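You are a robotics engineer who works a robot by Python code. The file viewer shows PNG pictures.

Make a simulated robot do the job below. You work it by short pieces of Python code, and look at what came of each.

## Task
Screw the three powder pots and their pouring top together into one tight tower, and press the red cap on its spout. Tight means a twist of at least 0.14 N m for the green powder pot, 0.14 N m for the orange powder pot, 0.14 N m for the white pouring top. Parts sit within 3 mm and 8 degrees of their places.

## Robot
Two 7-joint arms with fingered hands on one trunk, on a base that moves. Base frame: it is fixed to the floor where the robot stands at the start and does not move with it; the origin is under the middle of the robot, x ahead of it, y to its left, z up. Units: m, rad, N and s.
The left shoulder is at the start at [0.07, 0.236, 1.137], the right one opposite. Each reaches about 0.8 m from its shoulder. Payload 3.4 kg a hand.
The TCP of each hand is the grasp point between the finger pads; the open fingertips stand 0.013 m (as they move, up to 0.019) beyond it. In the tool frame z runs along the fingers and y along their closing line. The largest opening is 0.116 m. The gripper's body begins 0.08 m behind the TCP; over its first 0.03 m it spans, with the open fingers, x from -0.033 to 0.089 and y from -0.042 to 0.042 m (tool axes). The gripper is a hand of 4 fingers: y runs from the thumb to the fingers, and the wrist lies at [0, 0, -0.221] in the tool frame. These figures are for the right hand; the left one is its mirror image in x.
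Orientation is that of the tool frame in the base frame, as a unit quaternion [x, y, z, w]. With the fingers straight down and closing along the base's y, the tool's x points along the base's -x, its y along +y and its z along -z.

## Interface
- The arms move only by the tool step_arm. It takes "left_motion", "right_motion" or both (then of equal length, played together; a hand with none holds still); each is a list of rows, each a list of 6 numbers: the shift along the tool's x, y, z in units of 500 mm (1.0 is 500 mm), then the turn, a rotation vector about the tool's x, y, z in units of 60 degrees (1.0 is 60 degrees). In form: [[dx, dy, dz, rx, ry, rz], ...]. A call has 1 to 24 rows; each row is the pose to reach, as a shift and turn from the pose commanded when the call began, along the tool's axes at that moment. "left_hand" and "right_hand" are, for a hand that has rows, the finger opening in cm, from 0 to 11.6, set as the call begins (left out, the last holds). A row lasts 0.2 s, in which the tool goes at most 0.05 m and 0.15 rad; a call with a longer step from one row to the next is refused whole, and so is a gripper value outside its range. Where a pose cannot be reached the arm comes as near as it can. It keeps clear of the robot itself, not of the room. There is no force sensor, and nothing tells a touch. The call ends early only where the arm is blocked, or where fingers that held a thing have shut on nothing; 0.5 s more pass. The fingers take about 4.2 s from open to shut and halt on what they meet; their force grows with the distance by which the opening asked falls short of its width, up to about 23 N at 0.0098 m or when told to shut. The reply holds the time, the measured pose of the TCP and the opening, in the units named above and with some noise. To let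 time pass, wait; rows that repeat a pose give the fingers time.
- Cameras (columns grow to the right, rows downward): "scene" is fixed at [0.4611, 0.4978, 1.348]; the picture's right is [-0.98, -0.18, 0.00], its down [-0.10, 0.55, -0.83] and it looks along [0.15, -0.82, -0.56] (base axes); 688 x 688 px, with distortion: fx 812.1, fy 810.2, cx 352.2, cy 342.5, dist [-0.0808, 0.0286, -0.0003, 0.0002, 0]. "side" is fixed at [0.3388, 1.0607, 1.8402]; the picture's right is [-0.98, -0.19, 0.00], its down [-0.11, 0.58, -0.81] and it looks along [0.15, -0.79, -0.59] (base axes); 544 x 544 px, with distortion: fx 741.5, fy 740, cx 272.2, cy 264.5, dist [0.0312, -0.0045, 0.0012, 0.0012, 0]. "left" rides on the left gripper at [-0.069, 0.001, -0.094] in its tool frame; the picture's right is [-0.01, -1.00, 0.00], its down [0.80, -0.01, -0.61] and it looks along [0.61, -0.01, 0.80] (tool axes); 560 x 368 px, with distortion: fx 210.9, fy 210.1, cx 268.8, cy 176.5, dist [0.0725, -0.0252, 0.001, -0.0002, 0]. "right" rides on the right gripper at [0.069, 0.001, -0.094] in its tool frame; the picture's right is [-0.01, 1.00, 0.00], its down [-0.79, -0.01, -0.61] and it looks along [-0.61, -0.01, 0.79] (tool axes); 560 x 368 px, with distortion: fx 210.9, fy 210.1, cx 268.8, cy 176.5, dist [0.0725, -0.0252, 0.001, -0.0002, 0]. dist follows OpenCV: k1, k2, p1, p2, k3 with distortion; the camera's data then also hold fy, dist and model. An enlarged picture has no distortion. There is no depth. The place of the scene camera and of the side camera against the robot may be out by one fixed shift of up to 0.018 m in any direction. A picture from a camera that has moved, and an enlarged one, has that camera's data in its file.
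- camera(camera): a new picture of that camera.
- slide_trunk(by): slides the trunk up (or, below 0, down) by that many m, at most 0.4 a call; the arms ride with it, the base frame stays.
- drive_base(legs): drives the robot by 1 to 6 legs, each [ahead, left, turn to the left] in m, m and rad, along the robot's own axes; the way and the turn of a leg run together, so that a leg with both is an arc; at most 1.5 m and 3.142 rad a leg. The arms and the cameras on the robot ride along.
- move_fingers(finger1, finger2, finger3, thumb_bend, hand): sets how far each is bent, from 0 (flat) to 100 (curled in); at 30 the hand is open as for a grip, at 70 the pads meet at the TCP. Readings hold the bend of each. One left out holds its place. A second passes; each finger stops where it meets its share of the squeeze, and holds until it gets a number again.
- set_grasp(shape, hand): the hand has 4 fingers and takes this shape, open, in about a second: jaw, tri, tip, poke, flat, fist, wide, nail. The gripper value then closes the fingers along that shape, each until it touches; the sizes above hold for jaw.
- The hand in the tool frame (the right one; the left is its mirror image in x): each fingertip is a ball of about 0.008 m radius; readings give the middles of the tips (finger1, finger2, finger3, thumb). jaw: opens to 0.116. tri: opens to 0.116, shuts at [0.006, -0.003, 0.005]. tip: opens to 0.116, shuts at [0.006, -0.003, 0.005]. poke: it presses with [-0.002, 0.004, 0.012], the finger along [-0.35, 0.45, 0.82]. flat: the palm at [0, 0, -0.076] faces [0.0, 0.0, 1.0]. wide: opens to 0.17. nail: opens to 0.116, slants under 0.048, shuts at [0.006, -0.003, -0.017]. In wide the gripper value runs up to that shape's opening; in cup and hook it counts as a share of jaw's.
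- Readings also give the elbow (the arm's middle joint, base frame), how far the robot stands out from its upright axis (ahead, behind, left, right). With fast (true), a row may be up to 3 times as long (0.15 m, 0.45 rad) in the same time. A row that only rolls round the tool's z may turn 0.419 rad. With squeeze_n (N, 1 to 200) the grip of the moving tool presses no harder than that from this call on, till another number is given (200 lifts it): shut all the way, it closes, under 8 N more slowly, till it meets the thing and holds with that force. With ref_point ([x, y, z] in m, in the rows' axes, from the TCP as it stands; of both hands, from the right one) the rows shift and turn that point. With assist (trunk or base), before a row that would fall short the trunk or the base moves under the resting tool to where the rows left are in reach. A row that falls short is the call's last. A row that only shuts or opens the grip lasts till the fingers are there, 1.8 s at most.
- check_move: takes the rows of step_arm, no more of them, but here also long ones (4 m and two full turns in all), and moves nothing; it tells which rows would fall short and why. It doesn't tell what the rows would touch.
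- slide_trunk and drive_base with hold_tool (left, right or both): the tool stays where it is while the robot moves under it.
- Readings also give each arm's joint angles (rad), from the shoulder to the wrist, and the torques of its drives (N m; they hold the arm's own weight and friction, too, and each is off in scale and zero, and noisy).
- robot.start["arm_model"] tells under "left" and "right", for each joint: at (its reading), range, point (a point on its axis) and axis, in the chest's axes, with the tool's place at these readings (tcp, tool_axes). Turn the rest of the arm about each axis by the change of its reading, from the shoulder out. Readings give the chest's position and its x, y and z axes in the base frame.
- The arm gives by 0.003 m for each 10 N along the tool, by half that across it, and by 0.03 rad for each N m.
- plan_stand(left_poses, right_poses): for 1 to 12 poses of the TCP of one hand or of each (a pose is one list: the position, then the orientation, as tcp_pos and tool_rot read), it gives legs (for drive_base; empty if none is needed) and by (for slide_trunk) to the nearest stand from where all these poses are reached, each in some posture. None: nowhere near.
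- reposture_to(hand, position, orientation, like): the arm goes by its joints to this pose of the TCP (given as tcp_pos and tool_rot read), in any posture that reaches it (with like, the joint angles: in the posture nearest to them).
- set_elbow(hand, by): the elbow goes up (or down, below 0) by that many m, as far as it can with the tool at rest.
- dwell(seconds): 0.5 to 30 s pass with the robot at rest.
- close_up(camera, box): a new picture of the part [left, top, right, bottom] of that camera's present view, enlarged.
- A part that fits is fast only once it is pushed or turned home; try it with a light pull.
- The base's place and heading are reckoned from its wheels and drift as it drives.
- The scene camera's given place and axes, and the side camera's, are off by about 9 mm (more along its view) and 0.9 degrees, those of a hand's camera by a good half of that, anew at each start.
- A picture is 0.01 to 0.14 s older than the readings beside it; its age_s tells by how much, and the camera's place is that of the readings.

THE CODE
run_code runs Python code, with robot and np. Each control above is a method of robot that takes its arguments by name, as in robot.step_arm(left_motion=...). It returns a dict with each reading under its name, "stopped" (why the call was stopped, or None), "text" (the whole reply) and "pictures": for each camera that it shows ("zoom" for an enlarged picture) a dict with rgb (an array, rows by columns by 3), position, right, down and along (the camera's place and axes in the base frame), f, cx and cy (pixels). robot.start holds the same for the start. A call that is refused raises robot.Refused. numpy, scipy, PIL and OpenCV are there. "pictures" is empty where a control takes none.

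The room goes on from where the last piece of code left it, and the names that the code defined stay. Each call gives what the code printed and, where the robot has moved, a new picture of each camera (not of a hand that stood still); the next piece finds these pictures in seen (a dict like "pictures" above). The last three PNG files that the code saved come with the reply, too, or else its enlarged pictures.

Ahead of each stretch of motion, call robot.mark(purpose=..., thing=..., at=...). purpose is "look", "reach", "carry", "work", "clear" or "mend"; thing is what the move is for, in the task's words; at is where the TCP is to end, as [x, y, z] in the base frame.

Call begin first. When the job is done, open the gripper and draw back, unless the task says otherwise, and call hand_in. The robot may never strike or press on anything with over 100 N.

Request:
begin()

```text
The code runs in /workdir/runs/start0.
t: 0.0
left_tcp_pos: [0.4641, 0.0605, 1.0783]
left_tool_rot: [0.0, 1.0, 0.001, -0.001]
left_gripper_width: 0.116
left_shape: jaw
left_bend: [30.0, 30.0, 30.0, 30.0]
left_fingertips: [[-0.0194, 0.0665, 0.0053], [0.0192, 0.0661, 0.0055], [0.0196, -0.0657, 0.0048], [-0.019, -0.066, 0.0054]]
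left_joint angles: [1.822, 0.396, -1.384, 1.511, -1.347, 1.862, -0.4]
left_joint torques: [14.54, 0.76, 7.24, -1.09, 0.0, -0.15, 0.01]
left_elbow: [0.3227, 0.3136, 1.2061]
right_tcp_pos: [0.3351, -0.3355, 1.0183]
right_tool_rot: [-0.001, 1.0, 0.001, -0.001]
right_gripper_width: 0.116
right_shape: jaw
right_bend: [30.0, 30.0, 30.0, 30.0]
right_fingertips: [[0.0191, 0.0662, 0.0053], [-0.0193, 0.0658, 0.0049], [-0.0195, -0.0657, 0.0051], [0.0189, -0.0656, 0.0052]]
right_joint angles: [0.298, 1.81, -0.005, 2.26, 1.939, -1.649, -0.904]
right_joint torques: [6.2, 5.93, 5.61, -1.02, 0.03, 0.0, -0.01]
right_elbow: [0.0768, -0.5051, 1.2067]
trunk travel left (down, up): [-0.643, 0.297]
robot x, y, heading: [-0.0003, -0.0014, -0.002]
stands out: [0.56, 0.263, 0.382, 0.576]
chest position: [0.0033, -0.0003, 1.1369]
chest axes: [[1.0, 0.0, -0.0023], [0.0, 1.0, 0.0011], [0.0023, -0.0011, 1.0]]
at 0 s; pictures: scene, right, left, side
```

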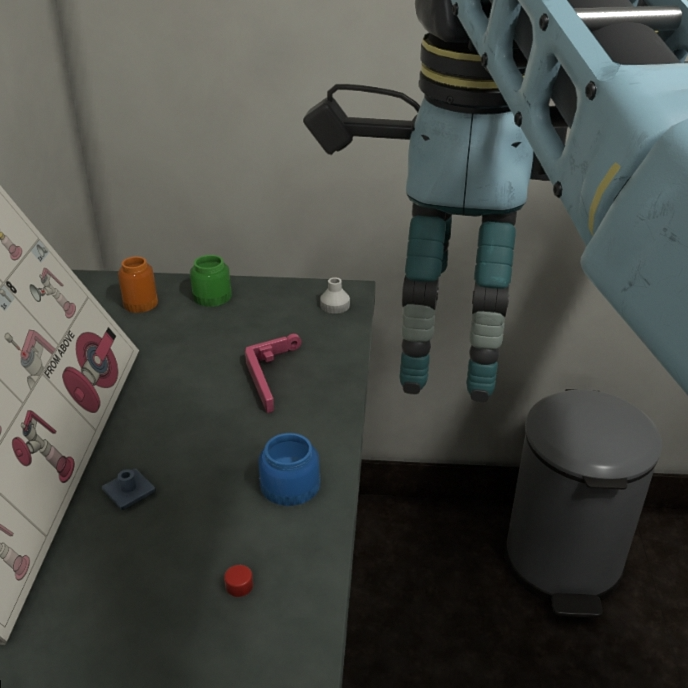

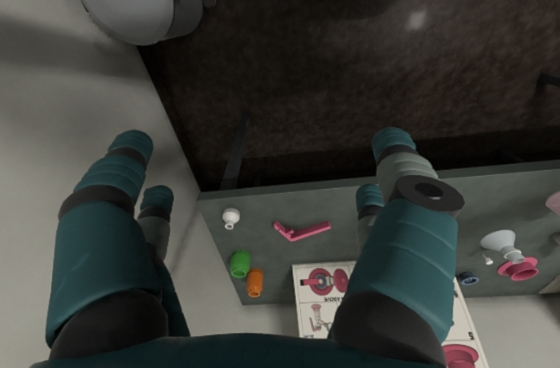

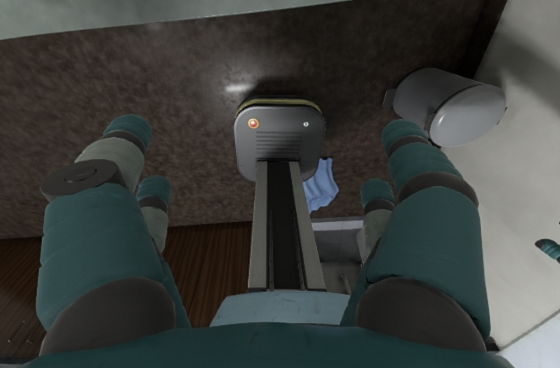

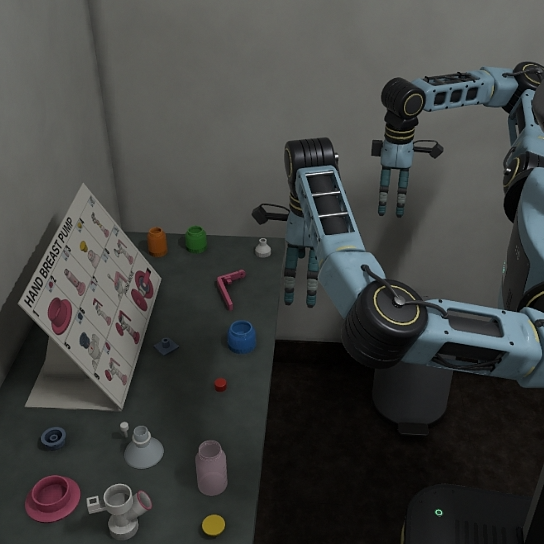

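```python
from PIL import Image
import cv2, json
print({k:(v if k not in('pictures','text') else None) for k,v in robot.start.items()})
for k,p in robot.start['pictures'].items():
    print(k,{a:b for a,b in p.items() if a!='rgb'})
r=robot.close_up(camera='scene',box=[100,230,260,390])
r2=robot.close_up(camera='scene',box=[230,410,350,530])
r3=robot.close_up(camera='scene',box=[280,240,395,355])
print(r['text'])
```

```text
{'stopped': None, 'text': None, 't': 0.0, 'left_tcp_pos': [0.4641, 0.0605, 1.0783], 'left_tool_rot': [0.0, 1.0, 0.001, -0.001], 'left_gripper_width': 0.116, 'left_shape': 'jaw', 'left_bend': [30.0, 30.0, 30.0, 30.0], 'left_fingertips': [[-0.0194, 0.0665, 0.0053], [0.0192, 0.0661, 0.0055], [0.0196, -0.0657, 0.0048], [-0.019, -0.066, 0.0054]], 'left_joint angles': [1.822, 0.396, -1.384, 1.511, -1.347, 1.862, -0.4], 'left_joint torques': [14.54, 0.76, 7.24, -1.09, 0.0, -0.15, 0.01], 'left_elbow': [0.3227, 0.3136, 1.2061], 'right_tcp_pos': [0.3351, -0.3355, 1.0183], 'right_tool_rot': [-0.001, 1.0, 0.001, -0.001], 'right_gripper_width': 0.116, 'right_shape': 'jaw', 'right_bend': [30.0, 30.0, 30.0, 30.0], 'right_fingertips': [[0.0191, 0.0662, 0.0053], [-0.0193, 0.0658, 0.0049], [-0.0195, -0.0657, 0.0051], [0.0189, -0.0656, 0.0052]], 'right_joint angles': [0.298, 1.81, -0.005, 2.26, 1.939, -1.649, -0.904], 'right_joint torques': [6.2, 5.93, 5.61, -1.02, 0.03, 0.0, -0.01], 'right_elbow': [0.0768, -0.5051, 1.2067], 'trunk travel left (down, up)': [-0.643, 0.297], 'robot x, y, heading': [-0.0003, -0.0014, -0.002], 'stands out': [0.56, 0.263, 0.382, 0.576], 'chest position': [0.0033, -0.0003, 1.1369], 'chest axes': [[1.0, 0.0, -0.0023], [0.0, 1.0, 0.0011], [0.0023, -0.0011, 1.0]], 'pictures': None, 'arm_model': {'left': {'at': [1.82195, 0.39619, -1.38335, 1.51233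, -1.34792, 1.86209, -0.39985], 'range': [[-1.15192, 2.96706], [-0.40143, 2.56563], [-2.56563, 2.56563], [0.03491, 2.51327], [-2.86234, 2.86234], [-2.00713, 2.00713], [-3.00197, 3.00197]], 'point': [[0.0674, 0.1704, 0.0001], [0.0674, 0.2373, 0.0], [0.1407, 0.269, 0.0189], [0.3208, 0.317, 0.0711], [0.382, 0.2439, 0.1053], [0.4588, 0.0619, 0.1651], [0.459, 0.0618, 0.1101]], 'axis': [[0.0, -1.0, 0.0011], [-0.2507, 0.001, 0.9681], [-0.8931, -0.3862, -0.2309], [0.316, -0.1729, -0.9329], [-0.372, 0.8819, -0.2895], [0.9211, 0.3894, 0.0028], [-0.0035, 0.0012, 1.0]], 'slides': [False, False, False, False, False, False, False], 'tcp': [0.4595, 0.0616, -0.0564], 'tool_axes': [[-1.0, -0.0002, -0.0035], [-0.0002, 1.0, -0.0012], [0.0035, -0.0012, -1.0]]}, 'right': {'at': [0.2981, 1.81078, -0.00436, 2.26003, 1.93889, -1.64899, -0.90356], 'range': [[-1.15192, 2.96706], [-0.40143, 2.56563], [-2.56563, 2.56563], [0.03491, 2.51327], [-2.86234, 2.86234], [-2.00713, 2.00713], [-3.00197, 3.00197]], 'point': [[0.0674, -0.168, 0.0004], [0.0674, -0.2349, 0.0005], [0.0616, -0.3145, 0.0192], [0.0756, -0.5005, 0.0712], [0.1675, -0.4621, 0.0894], [0.3291, -0.3347, 0.1059], [0.3293, -0.3348, 0.0509]], 'axis': [[0.0, -1.0, 0.0011], [-0.9552, -0.0003, -0.296], [-0.0703, -0.9711, 0.2281], [-0.2833, 0.2387, 0.9289], [0.7829, 0.617, 0.0802], [0.6188, -0.7855, 0.0031], [0.0036, -0.0011, -1.0]], 'slides': [False, False, False, False, False, False, False], 'tcp': [0.3298, -0.335, -0.1155], 'tool_axes': [[-1.0, 0.0001, -0.0036], [0.0001, 1.0, -0.0011], [0.0036, -0.0011, -1.0]]}}}
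scene {'position': array([0.4611, 0.4978, 1.348 ]), 'right': array([-0.9829, -0.1844,  0.    ]), 'down': array([-0.1025,  0.5464, -0.8312]), 'along': array([ 0.1533, -0.817 , -0.5559]), 'f': 812.1, 'cx': 352.2, 'cy': 342.5, 'fy': 810.2, 'dist': array([-0.0808,  0.0286, -0.0003,  0.0002,  0.    ]), 'model': 'radial', 'age_s': 0.049}
right {'position': array([ 0.2678, -0.3355,  1.1132]), 'right': array([ 0.01 ,  1.   , -0.001]), 'down': array([ 0.7958, -0.0073,  0.6055]), 'along': array([ 0.6054, -0.0068, -0.7958]), 'f': 210.9, 'cx': 268.8, 'cy': 176.5, 'fy': 210.1, 'dist': array([ 0.0725, -0.0252,  0.001 , -0.0002,  0.    ]), 'model': 'radial', 'age_s': 0.046}
left {'position': array([0.5336, 0.0607, 1.1718]), 'right': array([ 9.9e-03, -1.0e+00,  6.0e-04]), 'down': array([-0.794 , -0.0075,  0.6079]), 'along': array([-0.6079, -0.0065, -0.7941]), 'f': 210.9, 'cx': 268.8, 'cy': 176.5, 'fy': 210.1, 'dist': array([ 0.0725, -0.0252,  0.001 , -0.0002,  0.    ]), 'model': 'radial', 'age_s': 0.018}
side {'position': array([0.3388, 1.0607, 1.8402]), 'right': array([-0.9823, -0.1873,  0.    ]), 'down': array([-0.1108,  0.5811, -0.8062]), 'along': array([ 0.151 , -0.792 , -0.5916]), 'f': 741.5, 'cx': 272.2, 'cy': 264.5, 'fy': 740.0, 'dist': array([ 0.0312, -0.0045,  0.0012,  0.0012,  0.    ]), 'model': 'radial', 'age_s': 0.045}
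4.24 times; it has an f, cx and cy of its own
at 0 s; pictures: 002_zoom.png, 003_zoom.png, 004_zoom.png
```

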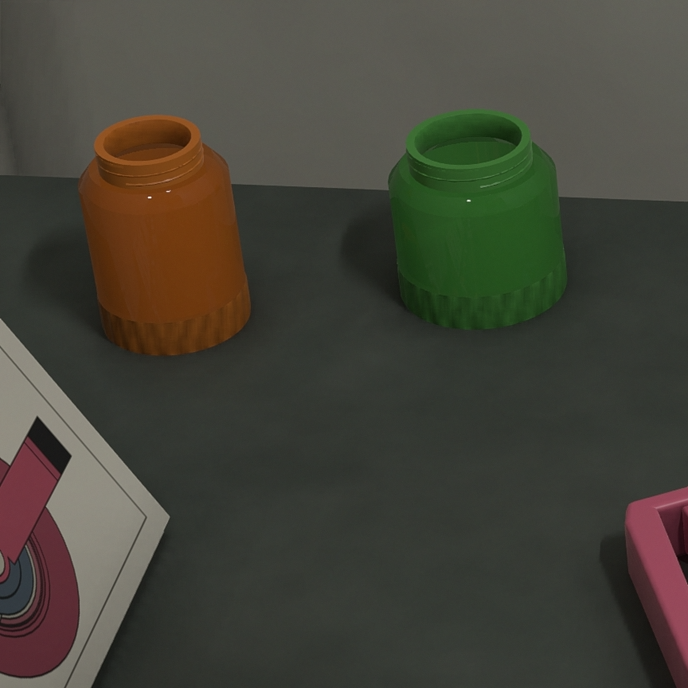

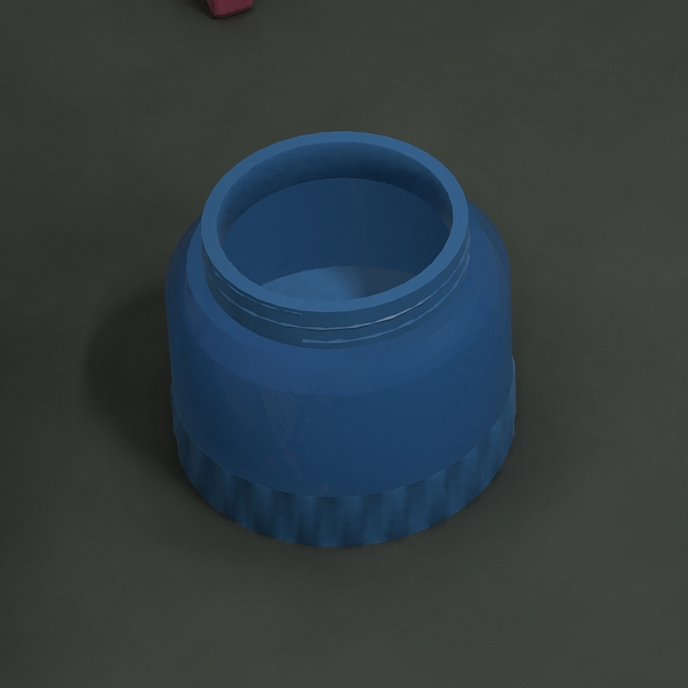

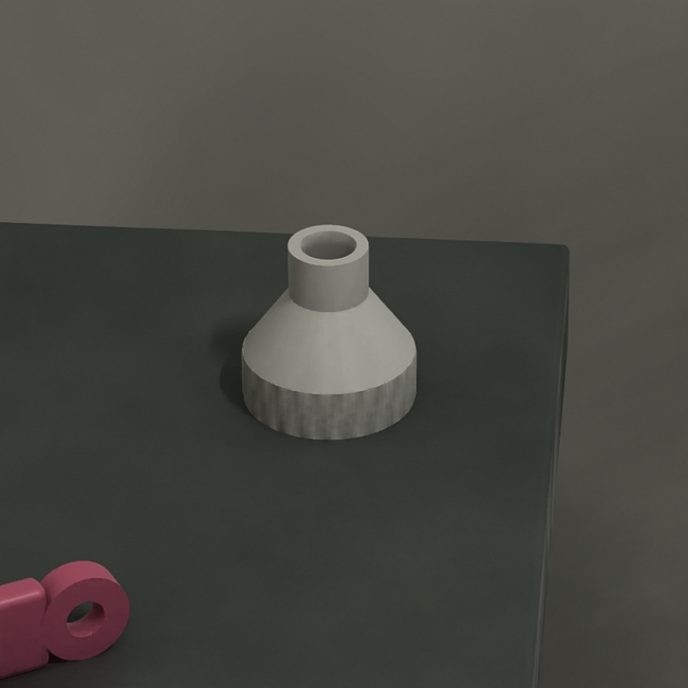

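```python
Z={}
Z['og']=r['pictures']['zoom'];Z['blue']=r2['pictures']['zoom'];Z['white']=r3['pictures']['zoom']
print({a:b for a,b in Z['og'].items() if a!='rgb'})
Z['red']=robot.close_up(camera='scene',box=[182,523,297,638])['pictures']['zoom']
Z['s1']=robot.close_up(camera='side',box=[135,195,290,350])['pictures']['zoom']
Z['s2']=robot.close_up(camera='side',box=[185,305,280,400])['pictures']['zoom']
```

```text
{'position': array([0.4611, 0.4978, 1.348 ]), 'right': array([-0.9829, -0.1844,  0.    ]), 'down': array([-0.1025,  0.5464, -0.8312]), 'along': array([ 0.1533, -0.817 , -0.5559]), 'f': 3443.3, 'cx': 1079.2, 'cy': 483.2, 'age_s': 0.049}
at 0 s; pictures: 005_zoom.png, 006_zoom.png, 007_zoom.png
```

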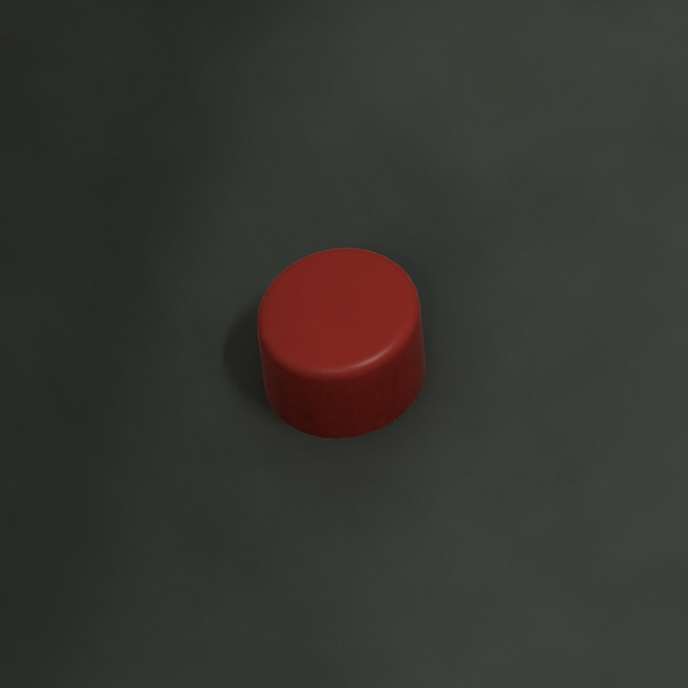

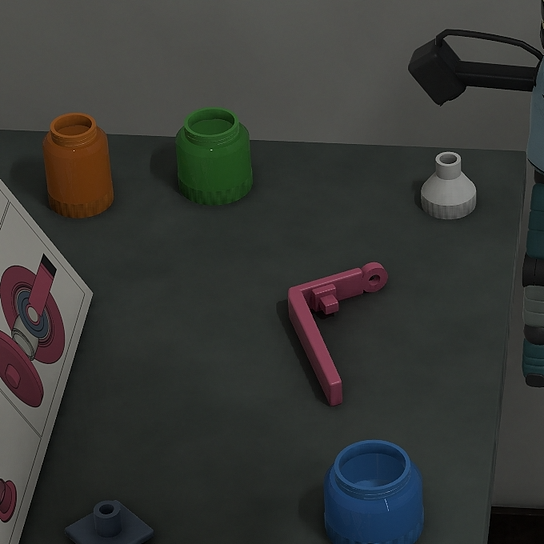

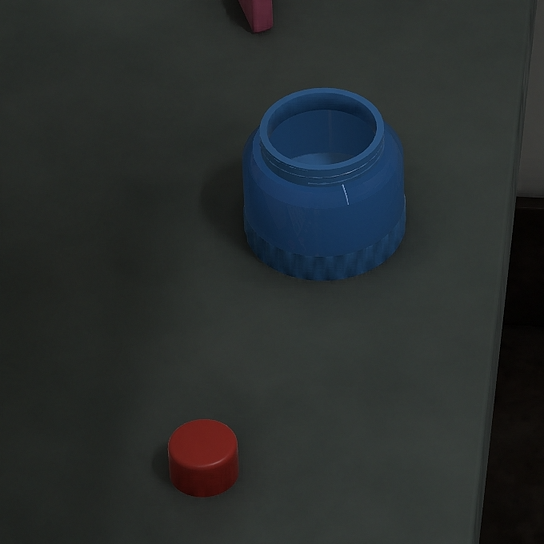

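```python
Z['r1']=robot.close_up(camera='right',box=[190,190,355,310])['pictures']['zoom']
Z['r2']=robot.close_up(camera='right',box=[200,240,293,302])['pictures']['zoom']
Z['r3']=robot.close_up(camera='right',box=[190,185,283,247])['pictures']['zoom']
for k in ['r1','r2','r3']: print({a:(b if a!='rgb' else b.shape) for a,b in Z[k].items()})
```

```text
{'position': array([ 0.2678, -0.3355,  1.1132]), 'right': array([ 0.01 ,  1.   , -0.001]), 'down': array([ 0.7958, -0.0073,  0.6055]), 'along': array([ 0.6054, -0.0068, -0.7958]), 'f': 664.0, 'cx': 268.5, 'cy': -42.3, 'age_s': 0.046, 'rgb': (369, 560, 3)}
{'position': array([ 0.2678, -0.3355,  1.1132]), 'right': array([ 0.01 ,  1.   , -0.001]), 'down': array([ 0.7958, -0.0073,  0.6055]), 'along': array([ 0.6054, -0.0068, -0.7958]), 'f': 1284.4, 'cx': 413.4, 'cy': -381.3, 'age_s': 0.046, 'rgb': (369, 560, 3)}
{'position': array([ 0.2678, -0.3355,  1.1132]), 'right': array([ 0.01 ,  1.   , -0.001]), 'down': array([ 0.7958, -0.0073,  0.6055]), 'along': array([ 0.6054, -0.0068, -0.7958]), 'f': 1262.5, 'cx': 471.0, 'cy': -50.7, 'age_s': 0.046, 'rgb': (369, 560, 3)}
at 0 s; pictures: 008_zoom.png, 009_zoom.png, 010_zoom.png
```

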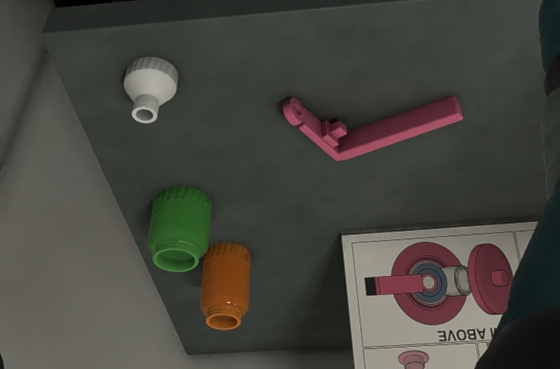

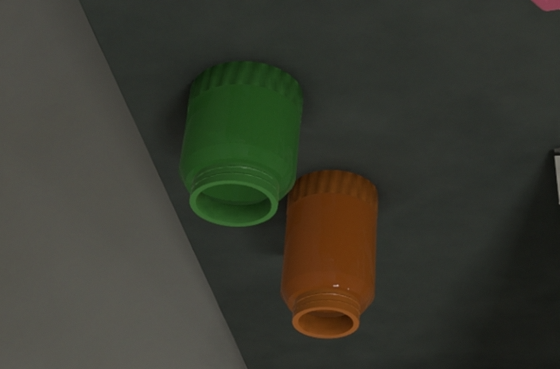

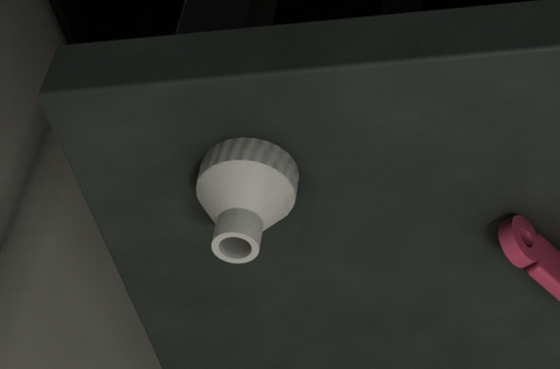

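```python
from scipy.spatial.transform import Rotation as Rot
from scipy.optimize import least_squares
def ray(p,u,v):
    if 'dist' in p and p.get('dist') is not None:
        K=np.array([[p['f'],0,p['cx']],[0,p.get('fy',p['f']),p['cy']],[0,0,1]])
        x,y=cv2.undistortPointsIter(np.array([[[u,v]]],float),K,np.array(p['dist']),None,None,(3,100,1e-9))[0,0]
    else:
        x=(u-p['cx'])/p['f'];y=(v-p['cy'])/p['f']
    d=x*np.array(p['right'])+y*np.array(p['down'])+np.array(p['along'])
    return np.array(p['position']),d/np.linalg.norm(d)
def proj(p,X):
    X=np.atleast_2d(X)-np.array(p['position'])
    c=np.stack([X@p['right'],X@p['down'],X@p['along']],1)
    x=c[:,0]/c[:,2];y=c[:,1]/c[:,2]
    if p.get('dist') is not None:
        k1,k2,p1,p2,k3=p['dist'];r2=x*x+y*y;s=1+k1*r2+k2*r2**2+k3*r2**3
        x,y=x*s+2*p1*x*y+p2*(r2+2*x*x),y*s+p1*(r2+2*y*y)+2*p2*x*y
    return np.stack([p['f']*x+p['cx'],p.get('fy',p['f'])*y+p['cy']],1)
def tri(rs):
    A=np.zeros((3,3));b=np.zeros(3)
    for o,d in rs:
        M=np.eye(3)-np.outer(d,d);A+=M;b+=M@o
    X=np.linalg.solve(A,b)
    return X,[round(float(np.linalg.norm(np.cross(X-o,d))),4) for o,d in rs]
def onz(p,u,v,z):
    o,d=ray(p,u,v);return o+d*(z-o[2])/d[2]
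np.set_printoptions(precision=4,suppress=True)
print('orange',tri([ray(Z['og'],148,141),ray(Z['s1'],72.5,125),ray(Z['r2'],326,322)]))
print('green',tri([ray(Z['og'],468,140),ray(Z['s1'],211,122),ray(Z['r2'],234,203)]))
print('white',tri([ray(Z['white'],328,245),ray(Z['s1'],448,158),ray(Z['r3'],235,247)]))
print('corner',tri([ray(Z['white'],568,245),ray(Z['r3'],41,97)]))
print('blue',tri([ray(Z['blue'],335,221),ray(Z['s2'],322,129)]))
print('red',tri([ray(Z['red'],339,311),ray(Z['s2'],203,443)]))
Z['f1']=robot.close_up(camera='scene',box=[385,300,515,430])['pictures']['zoom']
Z['f2']=robot.close_up(camera='side',box=[255,230,350,325])['pictures']['zoom']
Z['f3']=robot.close_up(camera='side',box=[350,135,445,230])['pictures']['zoom']
S=robot.start
def tipsW(s,h):
    return Rot.from_quat(s[h+'_tool_rot']).apply(np.array(s[h+'_fingertips']))+np.array(s[h+'_tcp_pos'])
print(proj(Z['f1'],tipsW(S,'left')));print(proj(Z['f2'],tipsW(S,'left')));print(proj(Z['f3'],tipsW(S,'right')))
```

```text
orange (array([ 0.9138, -0.3843,  0.8301]), [0.0127, 0.0084, 0.0047])
green (array([ 0.8236, -0.4217,  0.8194]), [0.0127, 0.0081, 0.0049])
white (array([ 0.6516, -0.4308,  0.8033]), [0.0116, 0.0063, 0.0053])
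corner (array([ 0.6117, -0.508 ,  0.7664]), [0.0086, 0.0086])
blue (array([0.5682, 0.1381, 1.0158]), [0.0035, 0.0035])
red (array([0.6333, 0.0737, 0.8094]), [0.0054, 0.0054])
[[ 259.2184  444.2516]
 [ 622.3052  483.0795]
 [ 658.2643 -116.9931]
 [ 363.6627 -139.8142]]
[[213.0228 406.3026]
 [346.631  421.7594]
 [407.8952 155.951 ]
 [284.8546 143.6237]]
[[305.2459 455.8927]
 [199.107  444.0752]
 [220.5617 267.4016]
 [320.1435 276.7817]]
at 0 s; pictures: 011_zoom.png, 012_zoom.png, 013_zoom.png
```

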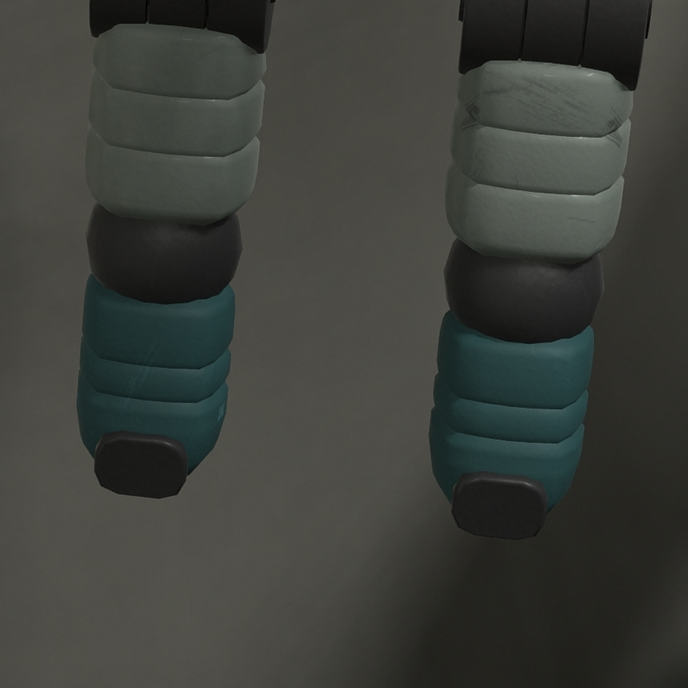

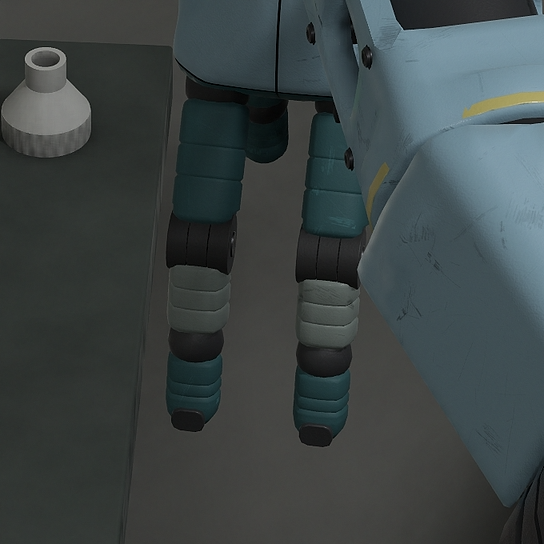

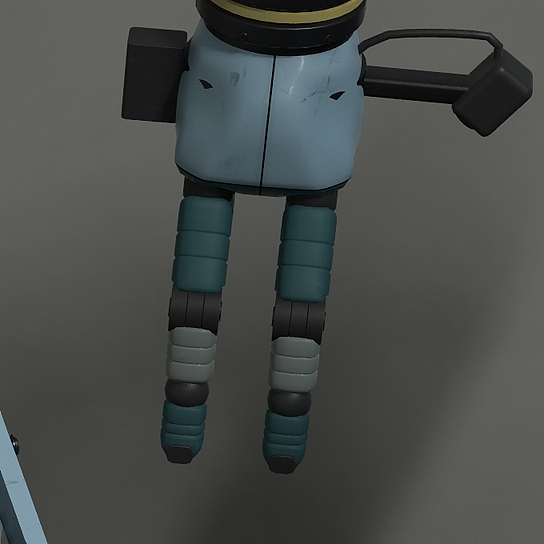

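```python
Z['a1']=robot.close_up(camera='scene',box=[40,250,320,530])['pictures']['zoom']
Z['a2']=robot.close_up(camera='side',box=[10,314,240,544])['pictures']['zoom']
Z['a3']=robot.close_up(camera='right',box=[410,170,560,310])['pictures']['zoom']
```

```text
at 0 s; pictures: 014_zoom.png, 015_zoom.png, 016_zoom.png
```

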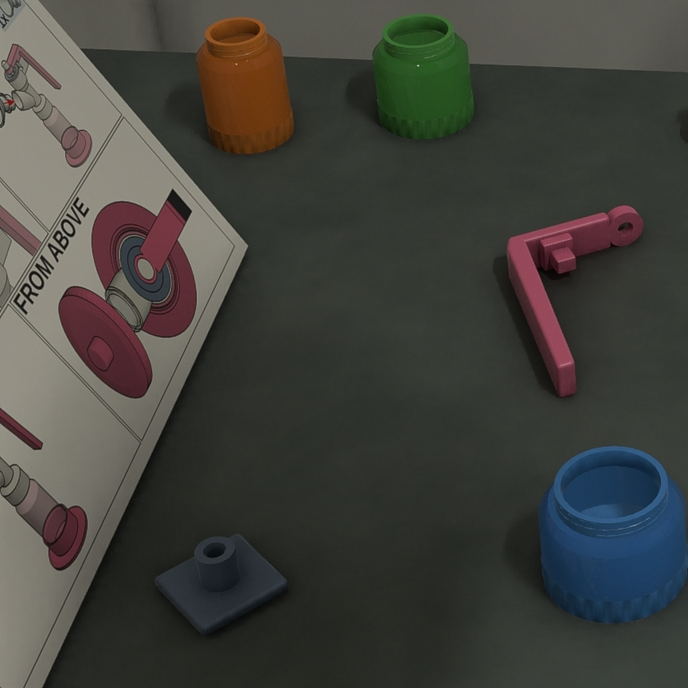

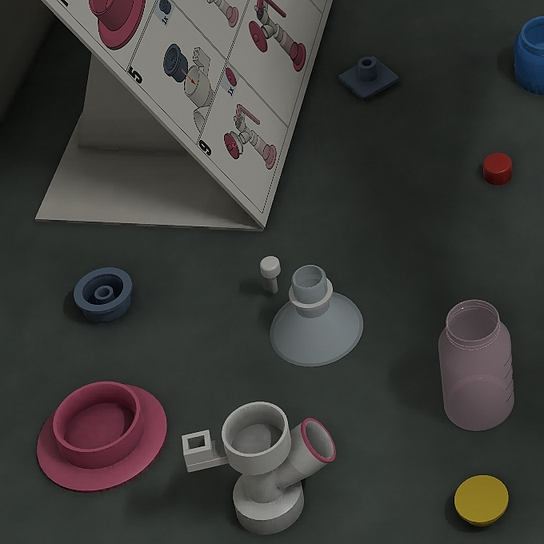

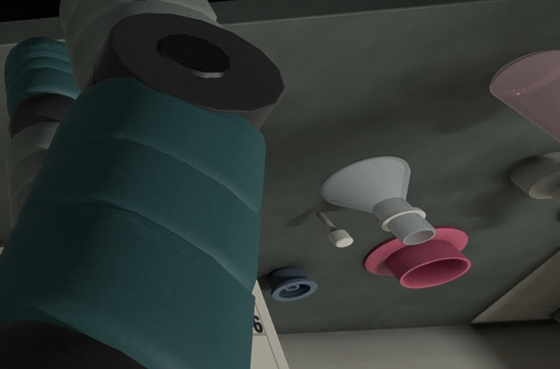

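```python
for k in ['og','blue','white','red','f1','a1']: Z[k]['cam']='scene'
for k in ['s1','s2','f2','f3','a2']: Z[k]['cam']='side'
for k in ['r1','r2','r3','a3']: Z[k]['cam']='right'
for k,p in S['pictures'].items():
    Z['0'+k]=dict(p);Z['0'+k]['cam']=k
print(proj(Z['0right'],tipsW(S,'right')));print(proj(Z['0left'],tipsW(S,'left')));print(proj(Z['0left'],tipsW(S,'right')))
CAL={k:np.zeros(6) for k in ['scene','side','right','left']}
def corr(p,cal=None,cam=None):
    cal=CAL if cal is None else cal
    c=cal[cam or p['cam']]
    R=np.stack([p['right'],p['down'],p['along']],1)
    U,_,Vt=np.linalg.svd(R);R=U@Vt
    R2=R@Rot.from_rotvec(c[3:]).as_matrix()
    q=dict(p);q['position']=np.array(p['position'])+R@c[:3];q['right'],q['down'],q['along']=R2.T
    return q
obs={
 'orange':[('og',148,141),('s1',72.5,125),('r2',326,322)],
 'green':[('og',468,140),('s1',211,122),('r2',234,203)],
 'white':[('white',328,245),('s1',448,158),('r3',235,247)],
 'corner':[('white',568,245),('r3',41,97),('f2',172,46)],
 'blue':[('blue',335,221),('s2',322,129)],
 'red':[('red',339,311),('s2',203,443)],
 'pcorner':[('og',146,517),('s1',84,293.5),('r1',352.5,242)],
 'pcirc':[('a1',145.5,268.5),('s1',33,313.5),('r1',428,283)],
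 'levend':[('a1',567,366),('s1',336,384),('r1',461,111)],
 'bluedisc':[('a2',102,287),('a3',295,289)],
 'funnel':[('a2',309,279),('a3',418,237)],
 'pinkring':[('a2',96,415),('a3',435,273)],
 'pin':[('a2',270,263),('a3',343,243)],
}
tl=tipsW(S,'left');tr=tipsW(S,'right')
known=[('f1',150,420,tl[0]),('f1',507,460,tl[1]),('f2',193,400,tl[0]),('f2',320,415,tl[1]),('f3',182,441,tr[1]),('f3',285,451,tr[0]),('f2',265,138,tl[3])]
names=list(obs)
def resid(x):
    cal={'scene':x[0:6],'side':x[6:12],'right':x[12:18],'left':np.zeros(6)};sh=x[18:21]
    P=x[21:].reshape(-1,3);res=[]
    C={k:corr(Z[k],cal) for k in Z}
    for n,X in zip(names,P):
        for k,u,v in obs[n]:
            s=0.0012 if Z[k]['cam']=='right' else 0.0004
            if n=='levend': s*=4
            res+=list((proj(C[k],X)[0]-[u,v])/Z[k]['f']/s)
    for k,u,v,X in known:
        d=np.linalg.norm(X-Z[k]['position'])
        res+=list((proj(C[k],X)[0]-[u,v])/Z[k]['f']*d/0.0012)
    for c in ['scene','side']:
        p=Z['0'+c];R=np.stack([p['right'],p['down'],p['along']],1)
        res+=list((cal[c][:3]-R.T@sh)/[0.004,0.004,0.008])+list(cal[c][3:]/0.009)
    res+=list(sh/0.008)+list(cal['right'][:3]/0.003)+list(cal['right'][3:]/0.005)
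    return np.array(res)
x0=np.concatenate([np.zeros(21)]+[tri([ray(Z[k],u,v) for k,u,v in obs[n]])[0] for n in names])
sol=least_squares(resid,x0,x_scale=0.01)
x=sol.x;print(sol.cost,x[:21].reshape(-1,3))
cov=np.linalg.inv(sol.jac.T@sol.jac);sd=np.sqrt(np.diag(cov))
for n,X,s in zip(names,x[21:].reshape(-1,3),sd[21:].reshape(-1,3)): print(n,X,s)
CAL.update({'scene':x[0:6],'side':x[6:12],'right':x[12:18]})
print(np.round(sol.fun,1))
```

```text
[[402.1639 131.1906]
 [378.0045 189.5025]
 [164.3732 191.021 ]
 [140.5247 134.1983]]
[[135.362  135.4151]
 [160.084  192.534 ]
 [373.6749 194.9475]
 [397.8342 138.1434]]
[[547.6095 243.7546]
 [574.3359 221.9958]
 [641.1562 216.8084]
 [630.434  239.4756]]
18.843950839203888 [[ 0.0094 -0.0034  0.0089]
 [-0.0153  0.0081 -0.0024]
 [ 0.0066  0.0024 -0.0025]
 [ 0.0007 -0.0003  0.0003]
 [ 0.0017 -0.0049 -0.0015]
 [-0.0005  0.0031 -0.0024]
 [-0.0067 -0.0032 -0.0008]]
orange [ 0.8993 -0.3793  0.8279] [0.0036 0.004  0.0036]
green [ 0.8098 -0.4161  0.8176] [0.0031 0.004  0.0035]
white [ 0.6394 -0.425   0.8019] [0.0023 0.0038 0.0033]
corner [ 0.5964 -0.4987  0.7646] [0.0024 0.0045 0.0037]
blue [ 0.6165 -0.0808  0.8136] [0.0058 0.0202 0.0187]
red [0.6299 0.0508 0.7801] [0.0027 0.0065 0.0072]
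pcorner [ 0.857  -0.2583  0.7756] [0.0032 0.0037 0.0036]
pcirc [ 0.8675 -0.1912  0.8082] [0.0031 0.0035 0.0035]
levend [ 0.6655 -0.1901  0.7804] [0.0024 0.0036 0.0035]
bluedisc [0.8945 0.244  0.7861] [0.0034 0.0037 0.0042]
funnel [0.7275 0.2354 0.8234] [0.0023 0.0034 0.0037]
pinkring [0.8464 0.3597 0.7929] [0.0032 0.0039 0.0044]
pin [0.7696 0.21   0.8037] [0.0026 0.0035 0.0038]
[-0.2 -0.   0.3 -0.1  0.  -0.1  0.1  0.2 -0.1 -0.2 -0.   0.2  0.1  0.3
  0.3  0.4 -0.3  0.6 -0.2 -0.2  0.1 -0.3  0.  -0.2  0.   0.1 -0.1 -0.1
  0.1  0.  -0.1 -0.1  0.   0.3  0.2 -0.1 -0.2  0.4  0.1 -0.6 -0.7 -0.3
  0.6 -1.3  0.2  0.3  0.2  0.1 -0.3  0.8  1.1  1.5 -1.   2.5 -1.  -1.1
  0.6 -1.6  0.3  0.3 -0.2  0.6 -0.6 -0.7  0.4 -1.1 -0.6 -0.4  0.4 -0.3
 -0.4  0.1  1.1  0.2 -0.2 -0.   0.7  0.5 -0.1  0.3  0.6 -0.7  0.9 -1.7
  0.9 -0.3 -0.1  0.7 -0.6  0.1 -0.   0.  -0.8 -0.4 -0.1  0.6 -1.6 -0.5
 -0.1  0.6 -0.5]
at 0 s; pictures: none, as the robot has not moved
```

```python
def circ(c,r,n=360,R=None):
    a=np.linspace(0,2*np.pi,n,endpoint=False)
    P=np.stack([r*np.cos(a),r*np.sin(a),0*a],1)
    if R is not None: P=P@R.T
    return np.array(c)+P
def ext(p,c,r):
    uv=proj(p,circ(c,r));return {'l':uv[:,0].min(),'r':uv[:,0].max(),'t':uv[:,1].min(),'b':uv[:,1].max()}
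def fitobj(p,xy0,rings,zt):
    # rings: name->(h0,r0,{ext},fixh, rlike)
    ns=list(rings)
    def f(x):
        res=[];v={n:x[2+2*i:4+2*i] for i,n in enumerate(ns)}
        for n in ns:
            h0,r0,e,fixh,rl=rings[n];h,r_=v[n]
            E=ext(p,[x[0],x[1],zt+h],r_)
            res+=[E[k]-e[k] for k in e]
            res.append((h-h0)*(1e5 if fixh else 1))
            res.append((r_-v[rl][1])*1e5 if rl else (r_-r0))
        return res
    s=least_squares(f,np.r_[xy0,np.ravel([rings[n][:2] for n in ns])],x_scale=0.01)
    print('xy',s.x[:2],'cost',round(s.cost,2))
    for i,n in enumerate(ns): print('  ',n,'h,r mm',np.round(s.x[2+2*i:4+2*i]*1000,1))
    return s.x
ZT=0.765
fitobj(corr(Z['blue']),[.62,-.08],{'base':(0,.03,dict(b=547,r=516),1,None),'rib':(.01,.03,dict(b=497,l=170),0,'base'),'sh':(.04,.03,dict(b=394,l=165,r=512),0,None),'neck':(.045,.02,dict(b=346),0,'rim'),'rim':(.055,.02,dict(l=201,r=469,t=131,b=312),0,None)},ZT)
fitobj(corr(Z['og']),[.81,-.41],{'base':(0,.03,dict(b=329,r=567,l=400),1,None),'rib':(.01,.03,dict(b=297),0,'base'),'sh':(.04,.03,dict(b=222,l=389,r=557),0,None),'neck':(.045,.02,dict(b=194),0,'rim'),'rim':(.055,.02,dict(l=406,r=531,t=110,b=170),0,None)},ZT)
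fitobj(corr(Z['og']),[.9,-.38],{'base':(0,.03,dict(b=355,r=252,l=101),1,None),'rib':(.01,.03,dict(b=323),0,'base'),'sh':(.04,.03,dict(b=218,l=79,r=232),0,None),'neck':(.045,.02,dict(b=190),0,'rim'),'rim':(.055,.02,dict(l=95,r=201,t=115,b=166),0,None)},ZT)
fitobj(corr(Z['white']),[.64,-.425],{'base':(0,.02,dict(b=439,r=416,l=243),1,None),'rib':(.01,.02,dict(b=393,l=242,r=417),0,'base'),'neck':(.03,.01,dict(b=311),0,'rim'),'rim':(.04,.01,dict(l=288,r=369,t=225,b=265),0,None)},ZT)
fitobj(corr(Z['red']),[.63,.05],{'base':(0,.012,dict(b=438,r=427,l=266),1,None),'top':(.016,.012,dict(l=257,r=421,t=248),0,'base')},ZT)
print(onz(corr(Z['0scene']),342,687,ZT),onz(corr(Z['0scene']),375,282,ZT),onz(corr(Z['0side']),254,543,ZT))
print('wall floor',onz(corr(Z['0scene']),362,494,0),onz(corr(Z['0scene']),686,510,0),onz(corr(Z['0right']),150,50,0))
print('bin',tri([ray(corr(Z['0scene']),590,432),ray(corr(Z['0left']),470,113)]))
print('poster top',tri([ray(corr(Z['0side']),83,183),ray(corr(Z['0right']),299,340)]))
print('base',[onz(Z['0left'],u,v,0.25) for u,v in [(237,115),(280,100),(325,115),(240,175)]])
print('leg',onz(corr(Z['0right']),246,114,0))
```

```text
xy [ 0.6168 -0.0821] cost 0.82
   base h,r mm [ 0.  30.2]
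   rib h,r mm [12.  30.2]
   sh h,r mm [35.8 29.9]
   neck h,r mm [40.1 22.9]
   rim h,r mm [47.9 22.9]
xy [ 0.8093 -0.4152] cost 0.31
   base h,r mm [ 0.  26.7]
   rib h,r mm [11.8 26.7]
   sh h,r mm [38.8 26.3]
   neck h,r mm [44.9 19.4]
   rim h,r mm [53.4 19.4]
xy [ 0.8991 -0.3791] cost 1.34
   base h,r mm [-0.  23.5]
   rib h,r mm [11.7 23.5]
   sh h,r mm [49.  23.1]
   neck h,r mm [54.8 15.9]
   rim h,r mm [63.3 15.9]
xy [ 0.6388 -0.4226] cost 0.37
   base h,r mm [ 0.  19.6]
   rib h,r mm [12.1 19.6]
   neck h,r mm [26.8  8.9]
   rim h,r mm [38.5  8.9]
xy [0.6303 0.0499] cost 0.55
   base h,r mm [ 0.  12.1]
   top h,r mm [13.6 12.1]
[0.5228 0.1304 0.765 ] [ 0.5957 -0.4948  0.765 ] [0.4932 0.3762 0.765 ]
wall floor [ 0.6616 -0.8304  0.    ] [-0.0744 -0.9112  0.    ] [ 0.3978 -0.8613  0.    ]
bin (array([ 0.2164, -0.7241,  0.3466]), [0.0041, 0.0041])
poster top (array([ 1.0118, -0.2747,  0.9501]), [0.0527, 0.0527])
base [array([0.1743, 0.1987, 0.25  ]), array([0.242 , 0.0093, 0.25  ]), array([ 0.1773, -0.1941,  0.25  ]), array([-0.1632,  0.2107,  0.25  ])]
leg [ 0.685  -0.4589  0.    ]
at 0 s; pictures: none, as the robot has not moved
```

```python
AM=S['arm_model']
def fk(h,q):
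    m=AM[h];R=np.eye(3);t=np.zeros(3);pts=[]
    for i in range(7):
        a=np.array(m['axis'][i]);a/=np.linalg.norm(a);p=np.array(m['point'][i])
        pts.append(R@p+t)
        Ri=Rot.from_rotvec(a*(q[i]-m['at'][i])).as_matrix()
        t=t+R@(p-Ri@p);R=R@Ri
    return R@np.array(m['tcp'])+t,R@np.array(m['tool_axes']).T,np.array(pts)
def ik(h,P,R,q0,base=(0,0,0),cz=1.137,w=0.01):
    Rb=Rot.from_euler('z',base[2]).as_matrix();o=np.array([base[0],base[1],cz])+Rb@[0.0033,0,0]
    Pl=Rb.T@(P-o);Rl=Rb.T@R;rg=np.array(AM[h]['range'])
    def f(q):
        p,Rq,_=fk(h,q);return np.r_[(p-Pl)*5,Rot.from_matrix(Rl.T@Rq).as_rotvec(),w*(q-q0)*[1,1,1,1,1,1,.1]]
    s=least_squares(f,np.clip(q0,rg[:,0]+1e-3,rg[:,1]-1e-3),bounds=(rg[:,0],rg[:,1]))
    return s.x,np.linalg.norm(s.fun[:6]),fk(h,s.x)[2]@Rb.T+o
def Rdown(hd): # right hand down, tool x (camera) heading hd (deg)
    a=np.radians(hd);x=np.array([np.cos(a),np.sin(a),0]);z=np.array([0,0,-1.]);return np.stack([x,np.cross(z,x),z],1)
def Rside(hd,tilt): # left hand, camera on top
    a=np.radians(hd);t=np.radians(tilt);z=np.array([np.cos(a)*np.cos(t),np.sin(a)*np.cos(t),-np.sin(t)]);y=np.array([-np.sin(a),np.cos(a),0]);return np.stack([np.cross(y,z),y,z],1)
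print('pedal',onz(corr(Z['0scene']),577,612,0.02))
# poster plane
A=np.array([0.857,-0.2583,0.7756]);B=np.array([0.8675,-0.1912,0.8082]);C=onz(corr(Z['a2']),262,213,0.7756);n=np.cross(B-A,C-A);n/=np.linalg.norm(n)
for uv in [(83,183),(17,305)]:
    o,d=ray(corr(Z['0side']),*uv);print('poster top',o+d*((A-o)@n)/(d@n),C)
for base in [(0.22,-0.18,0.5),(0.25,-0.14,0.4),(0.24,-0.12,0.55),(0.28,-0.12,0.3)]:
    print(base)
    for hd,t in [(-25,10),(-10,10),(5,10)]:
        q,e,pts=ik('left',np.array([0.608,-0.08,0.797]),Rside(hd,t),np.array(S['left_joint angles']),base);print(' L',hd,np.round(q,2),round(e,4),pts[3])
    for nm,P in [('green',[.809,-.415,.805]),('orange',[.899,-.379,.812]),('white',[.639,-.423,.785]),('red',[.63,.05,.785]),('t0',[.617,-.082,.845]),('t1',[.617,-.082,.98])]:
        q,e,pts=ik('right',np.array(P),Rdown(200),np.array(S['right_joint angles']),base);print(' R',nm,np.round(q,2),round(e,4),pts[3])
```

```text
pedal [ 0.1886 -0.5678  0.02  ]
poster top [ 1.0027 -0.248   1.0256] [0.8058 0.1378 0.7756]
poster top [0.9494 0.1714 1.0272] [0.8058 0.1378 0.7756]
(0.22, -0.18, 0.5)
 L -25 [-0.24  0.2  -0.68  1.87 -2.19  0.28 -2.54] 0.0006 [0.1135 0.0737 0.8678]
 L -10 [-0.56 -0.2  -0.51  1.87 -2.2   0.26 -2.97] 0.0006 [ 0.0954 -0.0553  0.8993]
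 L 5 [ 1.59 -0.4  -2.48  1.87 -2.86  1.63  0.96] 0.1952 [0.4426 0.0718 1.1208]
 R green [ 0.15  1.4  -0.35  1.65  1.38 -1.39 -1.28] 0.0002 [ 0.5537 -0.5706  1.0861]
 R orange [ 0.75  1.   -0.61  1.15  1.11 -1.6  -1.48] 0.0005 [ 0.6131 -0.4849  1.0361]
 R white [ 0.12  2.04 -0.93  2.31  1.43 -0.69 -0.87] 0.0003 [ 0.5198 -0.5731  1.2434]
 R red [ 0.94  0.14 -1.16  1.37  0.89 -1.7  -0.37] 0.0004 [ 0.6011 -0.2528  0.9855]
 R t0 [ 0.82  0.58 -1.    2.02  1.04 -1.9  -0.25] 0.0003 [ 0.6213 -0.3754  0.9835]
 R t1 [-0.84  2.57  1.    2.02  2.09 -1.23 -0.24] 0.0004 [ 0.6231 -0.374   1.2891]
(0.25, -0.14, 0.4)
 L -25 [-0.51  0.09 -0.59  1.97 -2.16  0.28 -2.79] 0.0006 [0.1155 0.0711 0.8862]
 L -10 [ 1.68 -0.4  -2.47  2.04 -2.86  1.63  0.97] 0.2894 [0.4971 0.0883 1.1408]
 L 5 [ 1.49 -0.4  -2.47  1.91 -2.86  1.81  0.96] 0.1673 [0.4938 0.0867 1.0952]
 R green [ 0.18  1.37 -0.37  1.69  1.35 -1.42 -1.33] 0.0002 [ 0.5453 -0.5588  1.0785]
 R orange [ 0.75  0.98 -0.62  1.22  1.1  -1.62 -1.5 ] 0.0004 [ 0.6111 -0.4794  1.0321]
 R white [ 0.13  2.05 -0.94  2.33  1.41 -0.68 -0.96] 0.0004 [ 0.5082 -0.5607  1.2447]
 R red [ 0.89  0.14 -1.2   1.52  0.88 -1.74 -0.33] 0.0003 [ 0.6143 -0.2528  0.9742]
 R t0 [ 0.79  0.57 -1.04  2.12  1.03 -1.92 -0.24] 0.0003 [ 0.6253 -0.3733  0.9769]
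 R t1 [-0.83  2.57  1.05  2.13  2.08 -1.22 -0.22] 0.0005 [ 0.6302 -0.3731  1.2913]
(0.24, -0.12, 0.55)
 L -25 [-0.37  0.04 -0.75  1.84 -2.3   0.29 -2.65] 0.0006 [0.1139 0.0723 0.8734]
 L -10 [ 1.67 -0.4  -2.33  1.95 -2.86  1.41  0.75] 0.3638 [0.4504 0.1396 1.1429]
 L 5 [ 1.51 -0.4  -2.32  1.86 -2.86  1.6   0.75] 0.2908 [0.4486 0.1381 1.104 ]
 R green [ 0.1   1.87 -0.73  1.71  1.84 -0.93 -1.45] 0.0002 [ 0.5754 -0.5032  1.2012]
 R orange [ 0.41  1.27 -0.42  1.29  1.3  -1.5  -1.52] 0.0004 [ 0.6097 -0.4707  1.0624]
 R white [ 0.22  2.22 -1.27  2.3   1.54 -0.45 -1.14] 0.0004 [ 0.5257 -0.4949  1.2801]
 R red [ 0.8   0.4  -1.1   1.75  0.89 -1.77 -0.26] 0.0003 [ 0.6348 -0.252   0.9649]
 R t0 [ 0.62  0.84 -0.86  2.3   1.07 -1.88 -0.21] 0.0003 [ 0.634  -0.376   0.9874]
 R t1 [-0.45  2.45  0.65  2.31  2.2  -1.09 -0.3 ] 0.0002 [ 0.6061 -0.3591  1.3282]
(0.28, -0.12, 0.3)
 L -25 [-0.67  0.12 -0.58  2.05 -2.    0.16 -3.  ] 0.0006 [0.1276 0.1003 0.908 ]
 L -10 [ 1.58 -0.4  -2.5   2.09 -2.86  1.81  1.01] 0.2497 [0.548  0.0828 1.1165]
 L 5 [ 1.38 -0.4  -2.49  1.94 -2.86  1.99  1.  ] 0.1329 [0.5397 0.08   1.0694]
 R green [ 0.28  1.29 -0.43  1.73  1.28 -1.49 -1.34] 0.0002 [ 0.541  -0.5564  1.06  ]
 R orange [ 0.77  0.93 -0.66  1.29  1.08 -1.64 -1.49] 0.0004 [ 0.6121 -0.4819  1.026 ]
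 R white [ 0.1   2.02 -0.88  2.35  1.37 -0.73 -0.98] 0.0004 [ 0.5003 -0.5659  1.2371]
 R red [ 0.88  0.07 -1.27  1.57  0.87 -1.76 -0.3 ] 0.0003 [ 0.622  -0.2525  0.9686]
 R t0 [ 0.8   0.5  -1.11  2.17  1.01 -1.94 -0.22] 0.0003 [ 0.6306 -0.3713  0.9711]
 R t1 [-1.05  2.57  1.31  2.18  1.95 -1.36 -0.12] 0.0013 [ 0.6601 -0.3797  1.2529]
at 0 s; pictures: none, as the robot has not moved
```

```python
Z['h1']=robot.close_up(camera='scene',box=[290,0,590,300])['pictures']['zoom'];Z['h1']['cam']='scene'
p=corr(Z['h1']);im=np.ascontiguousarray(Z['h1']['rgb']).copy()
Rl=Rot.from_quat(S['left_tool_rot']);Pl=np.array(S['left_tcp_pos'])
for xx in np.arange(-0.12,0.061,0.02):
    a,b=proj(p,Pl+Rl.apply([[xx,0,-0.06],[xx,0,-0.18]]));cv2.line(im,tuple(a.astype(int)),tuple(b.astype(int)),(255,255,0),1);cv2.putText(im,'%d'%round(xx*1000),tuple(a.astype(int)+[-10,15]),0,0.4,(255,0,0))
for zz in np.arange(-0.18,-0.059,0.02):
    a,b=proj(p,Pl+Rl.apply([[-0.12,0,zz],[0.06,0,zz]]));cv2.line(im,tuple(a.astype(int)),tuple(b.astype(int)),(255,255,0),1);cv2.putText(im,'%d'%round(zz*1000),tuple(((a+b)/2).astype(int)),0,0.4,(255,0,0))
Image.fromarray(im).save('hand.png')
```

```text
at 0 s; pictures: hand.png
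```

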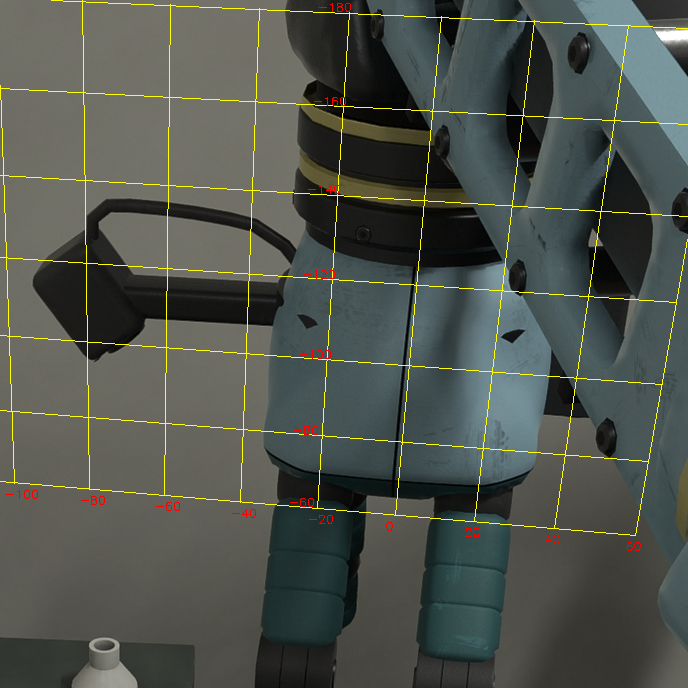

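```python
def ikz(h,P,R,q0,base,ez,cz=1.137):
    Rb=Rot.from_euler('z',base[2]).as_matrix();o=np.array([base[0],base[1],cz])+Rb@[0.0033,0,0]
    Pl=Rb.T@(P-o);Rl=Rb.T@R;rg=np.array(AM[h]['range'])
    def f(q):
        p,Rq,pts=fk(h,q);return np.r_[(p-Pl)*5,Rot.from_matrix(Rl.T@Rq).as_rotvec(),0.05*(pts[3,2]+cz-ez)]
    s=least_squares(f,np.clip(q0,rg[:,0]+1e-3,rg[:,1]-1e-3),bounds=(rg[:,0],rg[:,1]))
    return s.x,np.linalg.norm(s.fun[:6]),fk(h,s.x)[2]@Rb.T+o
for base in [(0.22,-0.20,0.45),(0.23,-0.19,0.38)]:
    print(base)
    for hd,t in [(-25,4),(-20,4)]:
      for ez in [0.87,0.95]:
        q,e,pts=ikz('left',np.array([0.607,-0.078,0.802]),Rside(hd,t),np.array([-0.24,.2,-.68,1.87,-2.19,.28,-2.54]),base,ez);print(' L',hd,np.round(q,2),round(e,4),pts[3])
    for nm,P in [('green',[.809,-.415,.805]),('orange',[.899,-.379,.812]),('white',[.639,-.423,.785]),('red',[.63,.05,.785]),('t0',[.617,-.082,.845]),('t1',[.617,-.082,.98])]:
        q,e,pts=ikz('right',np.array(P),Rdown(200),np.array(S['right_joint angles']),base,1.18);print(' R',nm,np.round(q,2),round(e,4),pts[3])
def pose(s,h): return np.array(s[h+'_tcp_pos']),Rot.from_quat(s[h+'_tool_rot']).as_matrix()
def pq(P,R): return [float(v) for v in list(P)+list(Rot.from_matrix(R).as_quat())]
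print(robot.plan_stand(left_poses=[pq([0.607,-0.078,0.802],Rside(-20,4))],right_poses=[pq(P,Rdown(180)) for P in [[.809,-.415,.805],[.899,-.379,.812],[.639,-.423,.785],[.63,.05,.785],[.617,-.082,.845],[.617,-.082,.98]]])['text'])
```

```text
(0.22, -0.2, 0.45)
 L -25 [-0.19  0.37 -0.72  1.88 -1.57  0.11 -3.  ] 0.0243 [0.1212 0.1063 0.8757]
 L -25 [-0.18  0.37 -0.72  1.88 -1.57  0.11 -3.  ] 0.0243 [0.1212 0.1065 0.8758]
 L -20 [-0.21  0.35 -0.76  1.87 -2.86 -0.03 -1.74] 0.0 [0.1174 0.0984 0.8749]
 L -20 [ 0.7   0.62 -1.79  1.87 -1.26 -0.77 -2.67] 0.0 [0.2556 0.2315 0.95  ]
 R green [ 2.09  1.25 -2.57  1.63  1.72 -1.08 -1.22] 0.0 [ 0.5856 -0.5674  1.1669]
 R orange [ 1.87  0.83 -2.57  1.09  2.18 -1.04 -1.49] 0.0 [ 0.6437 -0.4692  1.1733]
 R white [ 0.49  1.81 -1.11  2.3   1.32 -0.99 -0.84] 0.0 [ 0.4963 -0.6289  1.18  ]
 R red [ 1.81 -0.22 -2.43  1.18  2.29 -0.9  -0.44] 0.0 [ 0.5855 -0.1966  1.18  ]
 R t0 [ 1.78  0.47 -2.02  1.89  1.65 -1.18 -0.11] 0.0 [ 0.6568 -0.3621  1.18  ]
 R t1 [-1.15  2.57  1.33  1.94  1.9  -1.42 -0.17] 0.0377 [ 0.6439 -0.3955  1.2313]
(0.23, -0.19, 0.38)
 L -25 [-0.23  0.46 -0.75  1.92 -2.86 -0.06 -1.69] 0.0 [0.1361 0.1387 0.8845]
 L -25 [ 0.6   0.72 -1.7   1.92 -1.37 -0.69 -2.64] 0.0 [0.2642 0.2501 0.95  ]
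 L -20 [-0.33  0.34 -0.68  1.93 -2.86 -0.05 -1.81] 0.0 [0.1197 0.1015 0.8804]
 L -20 [ 0.66  0.67 -1.8   1.93 -1.26 -0.86 -2.71] 0.0 [0.2799 0.2448 0.95  ]
 R green [ 2.06  1.14 -2.57  1.61  1.78 -1.03 -1.23] 0.0 [ 0.5877 -0.5609  1.1769]
 R orange [ 1.85  0.74 -2.57  1.06  2.23 -1.03 -1.51] 0.0 [ 0.6425 -0.4645  1.174 ]
 R white [ 0.17  1.79 -0.77  2.29  1.32 -0.99 -0.84] 0.0 [ 0.4961 -0.6288  1.18  ]
 R red [ 1.82 -0.3  -2.43  1.16  2.32 -0.9  -0.46] 0.0 [ 0.5805 -0.1956  1.18  ]
 R t0 [ 1.78  0.4  -2.01  1.88  1.66 -1.18 -0.12] 0.0 [ 0.6537 -0.3625  1.18  ]
 R t1 [-1.15  2.57  1.34  1.98  1.89 -1.37 -0.19] 0.1006 [ 0.6391 -0.4146  1.2317]
legs: [[0.375, -0.075, 0.0]]
by: 0.0
at 0 s; pictures: scene, side
```

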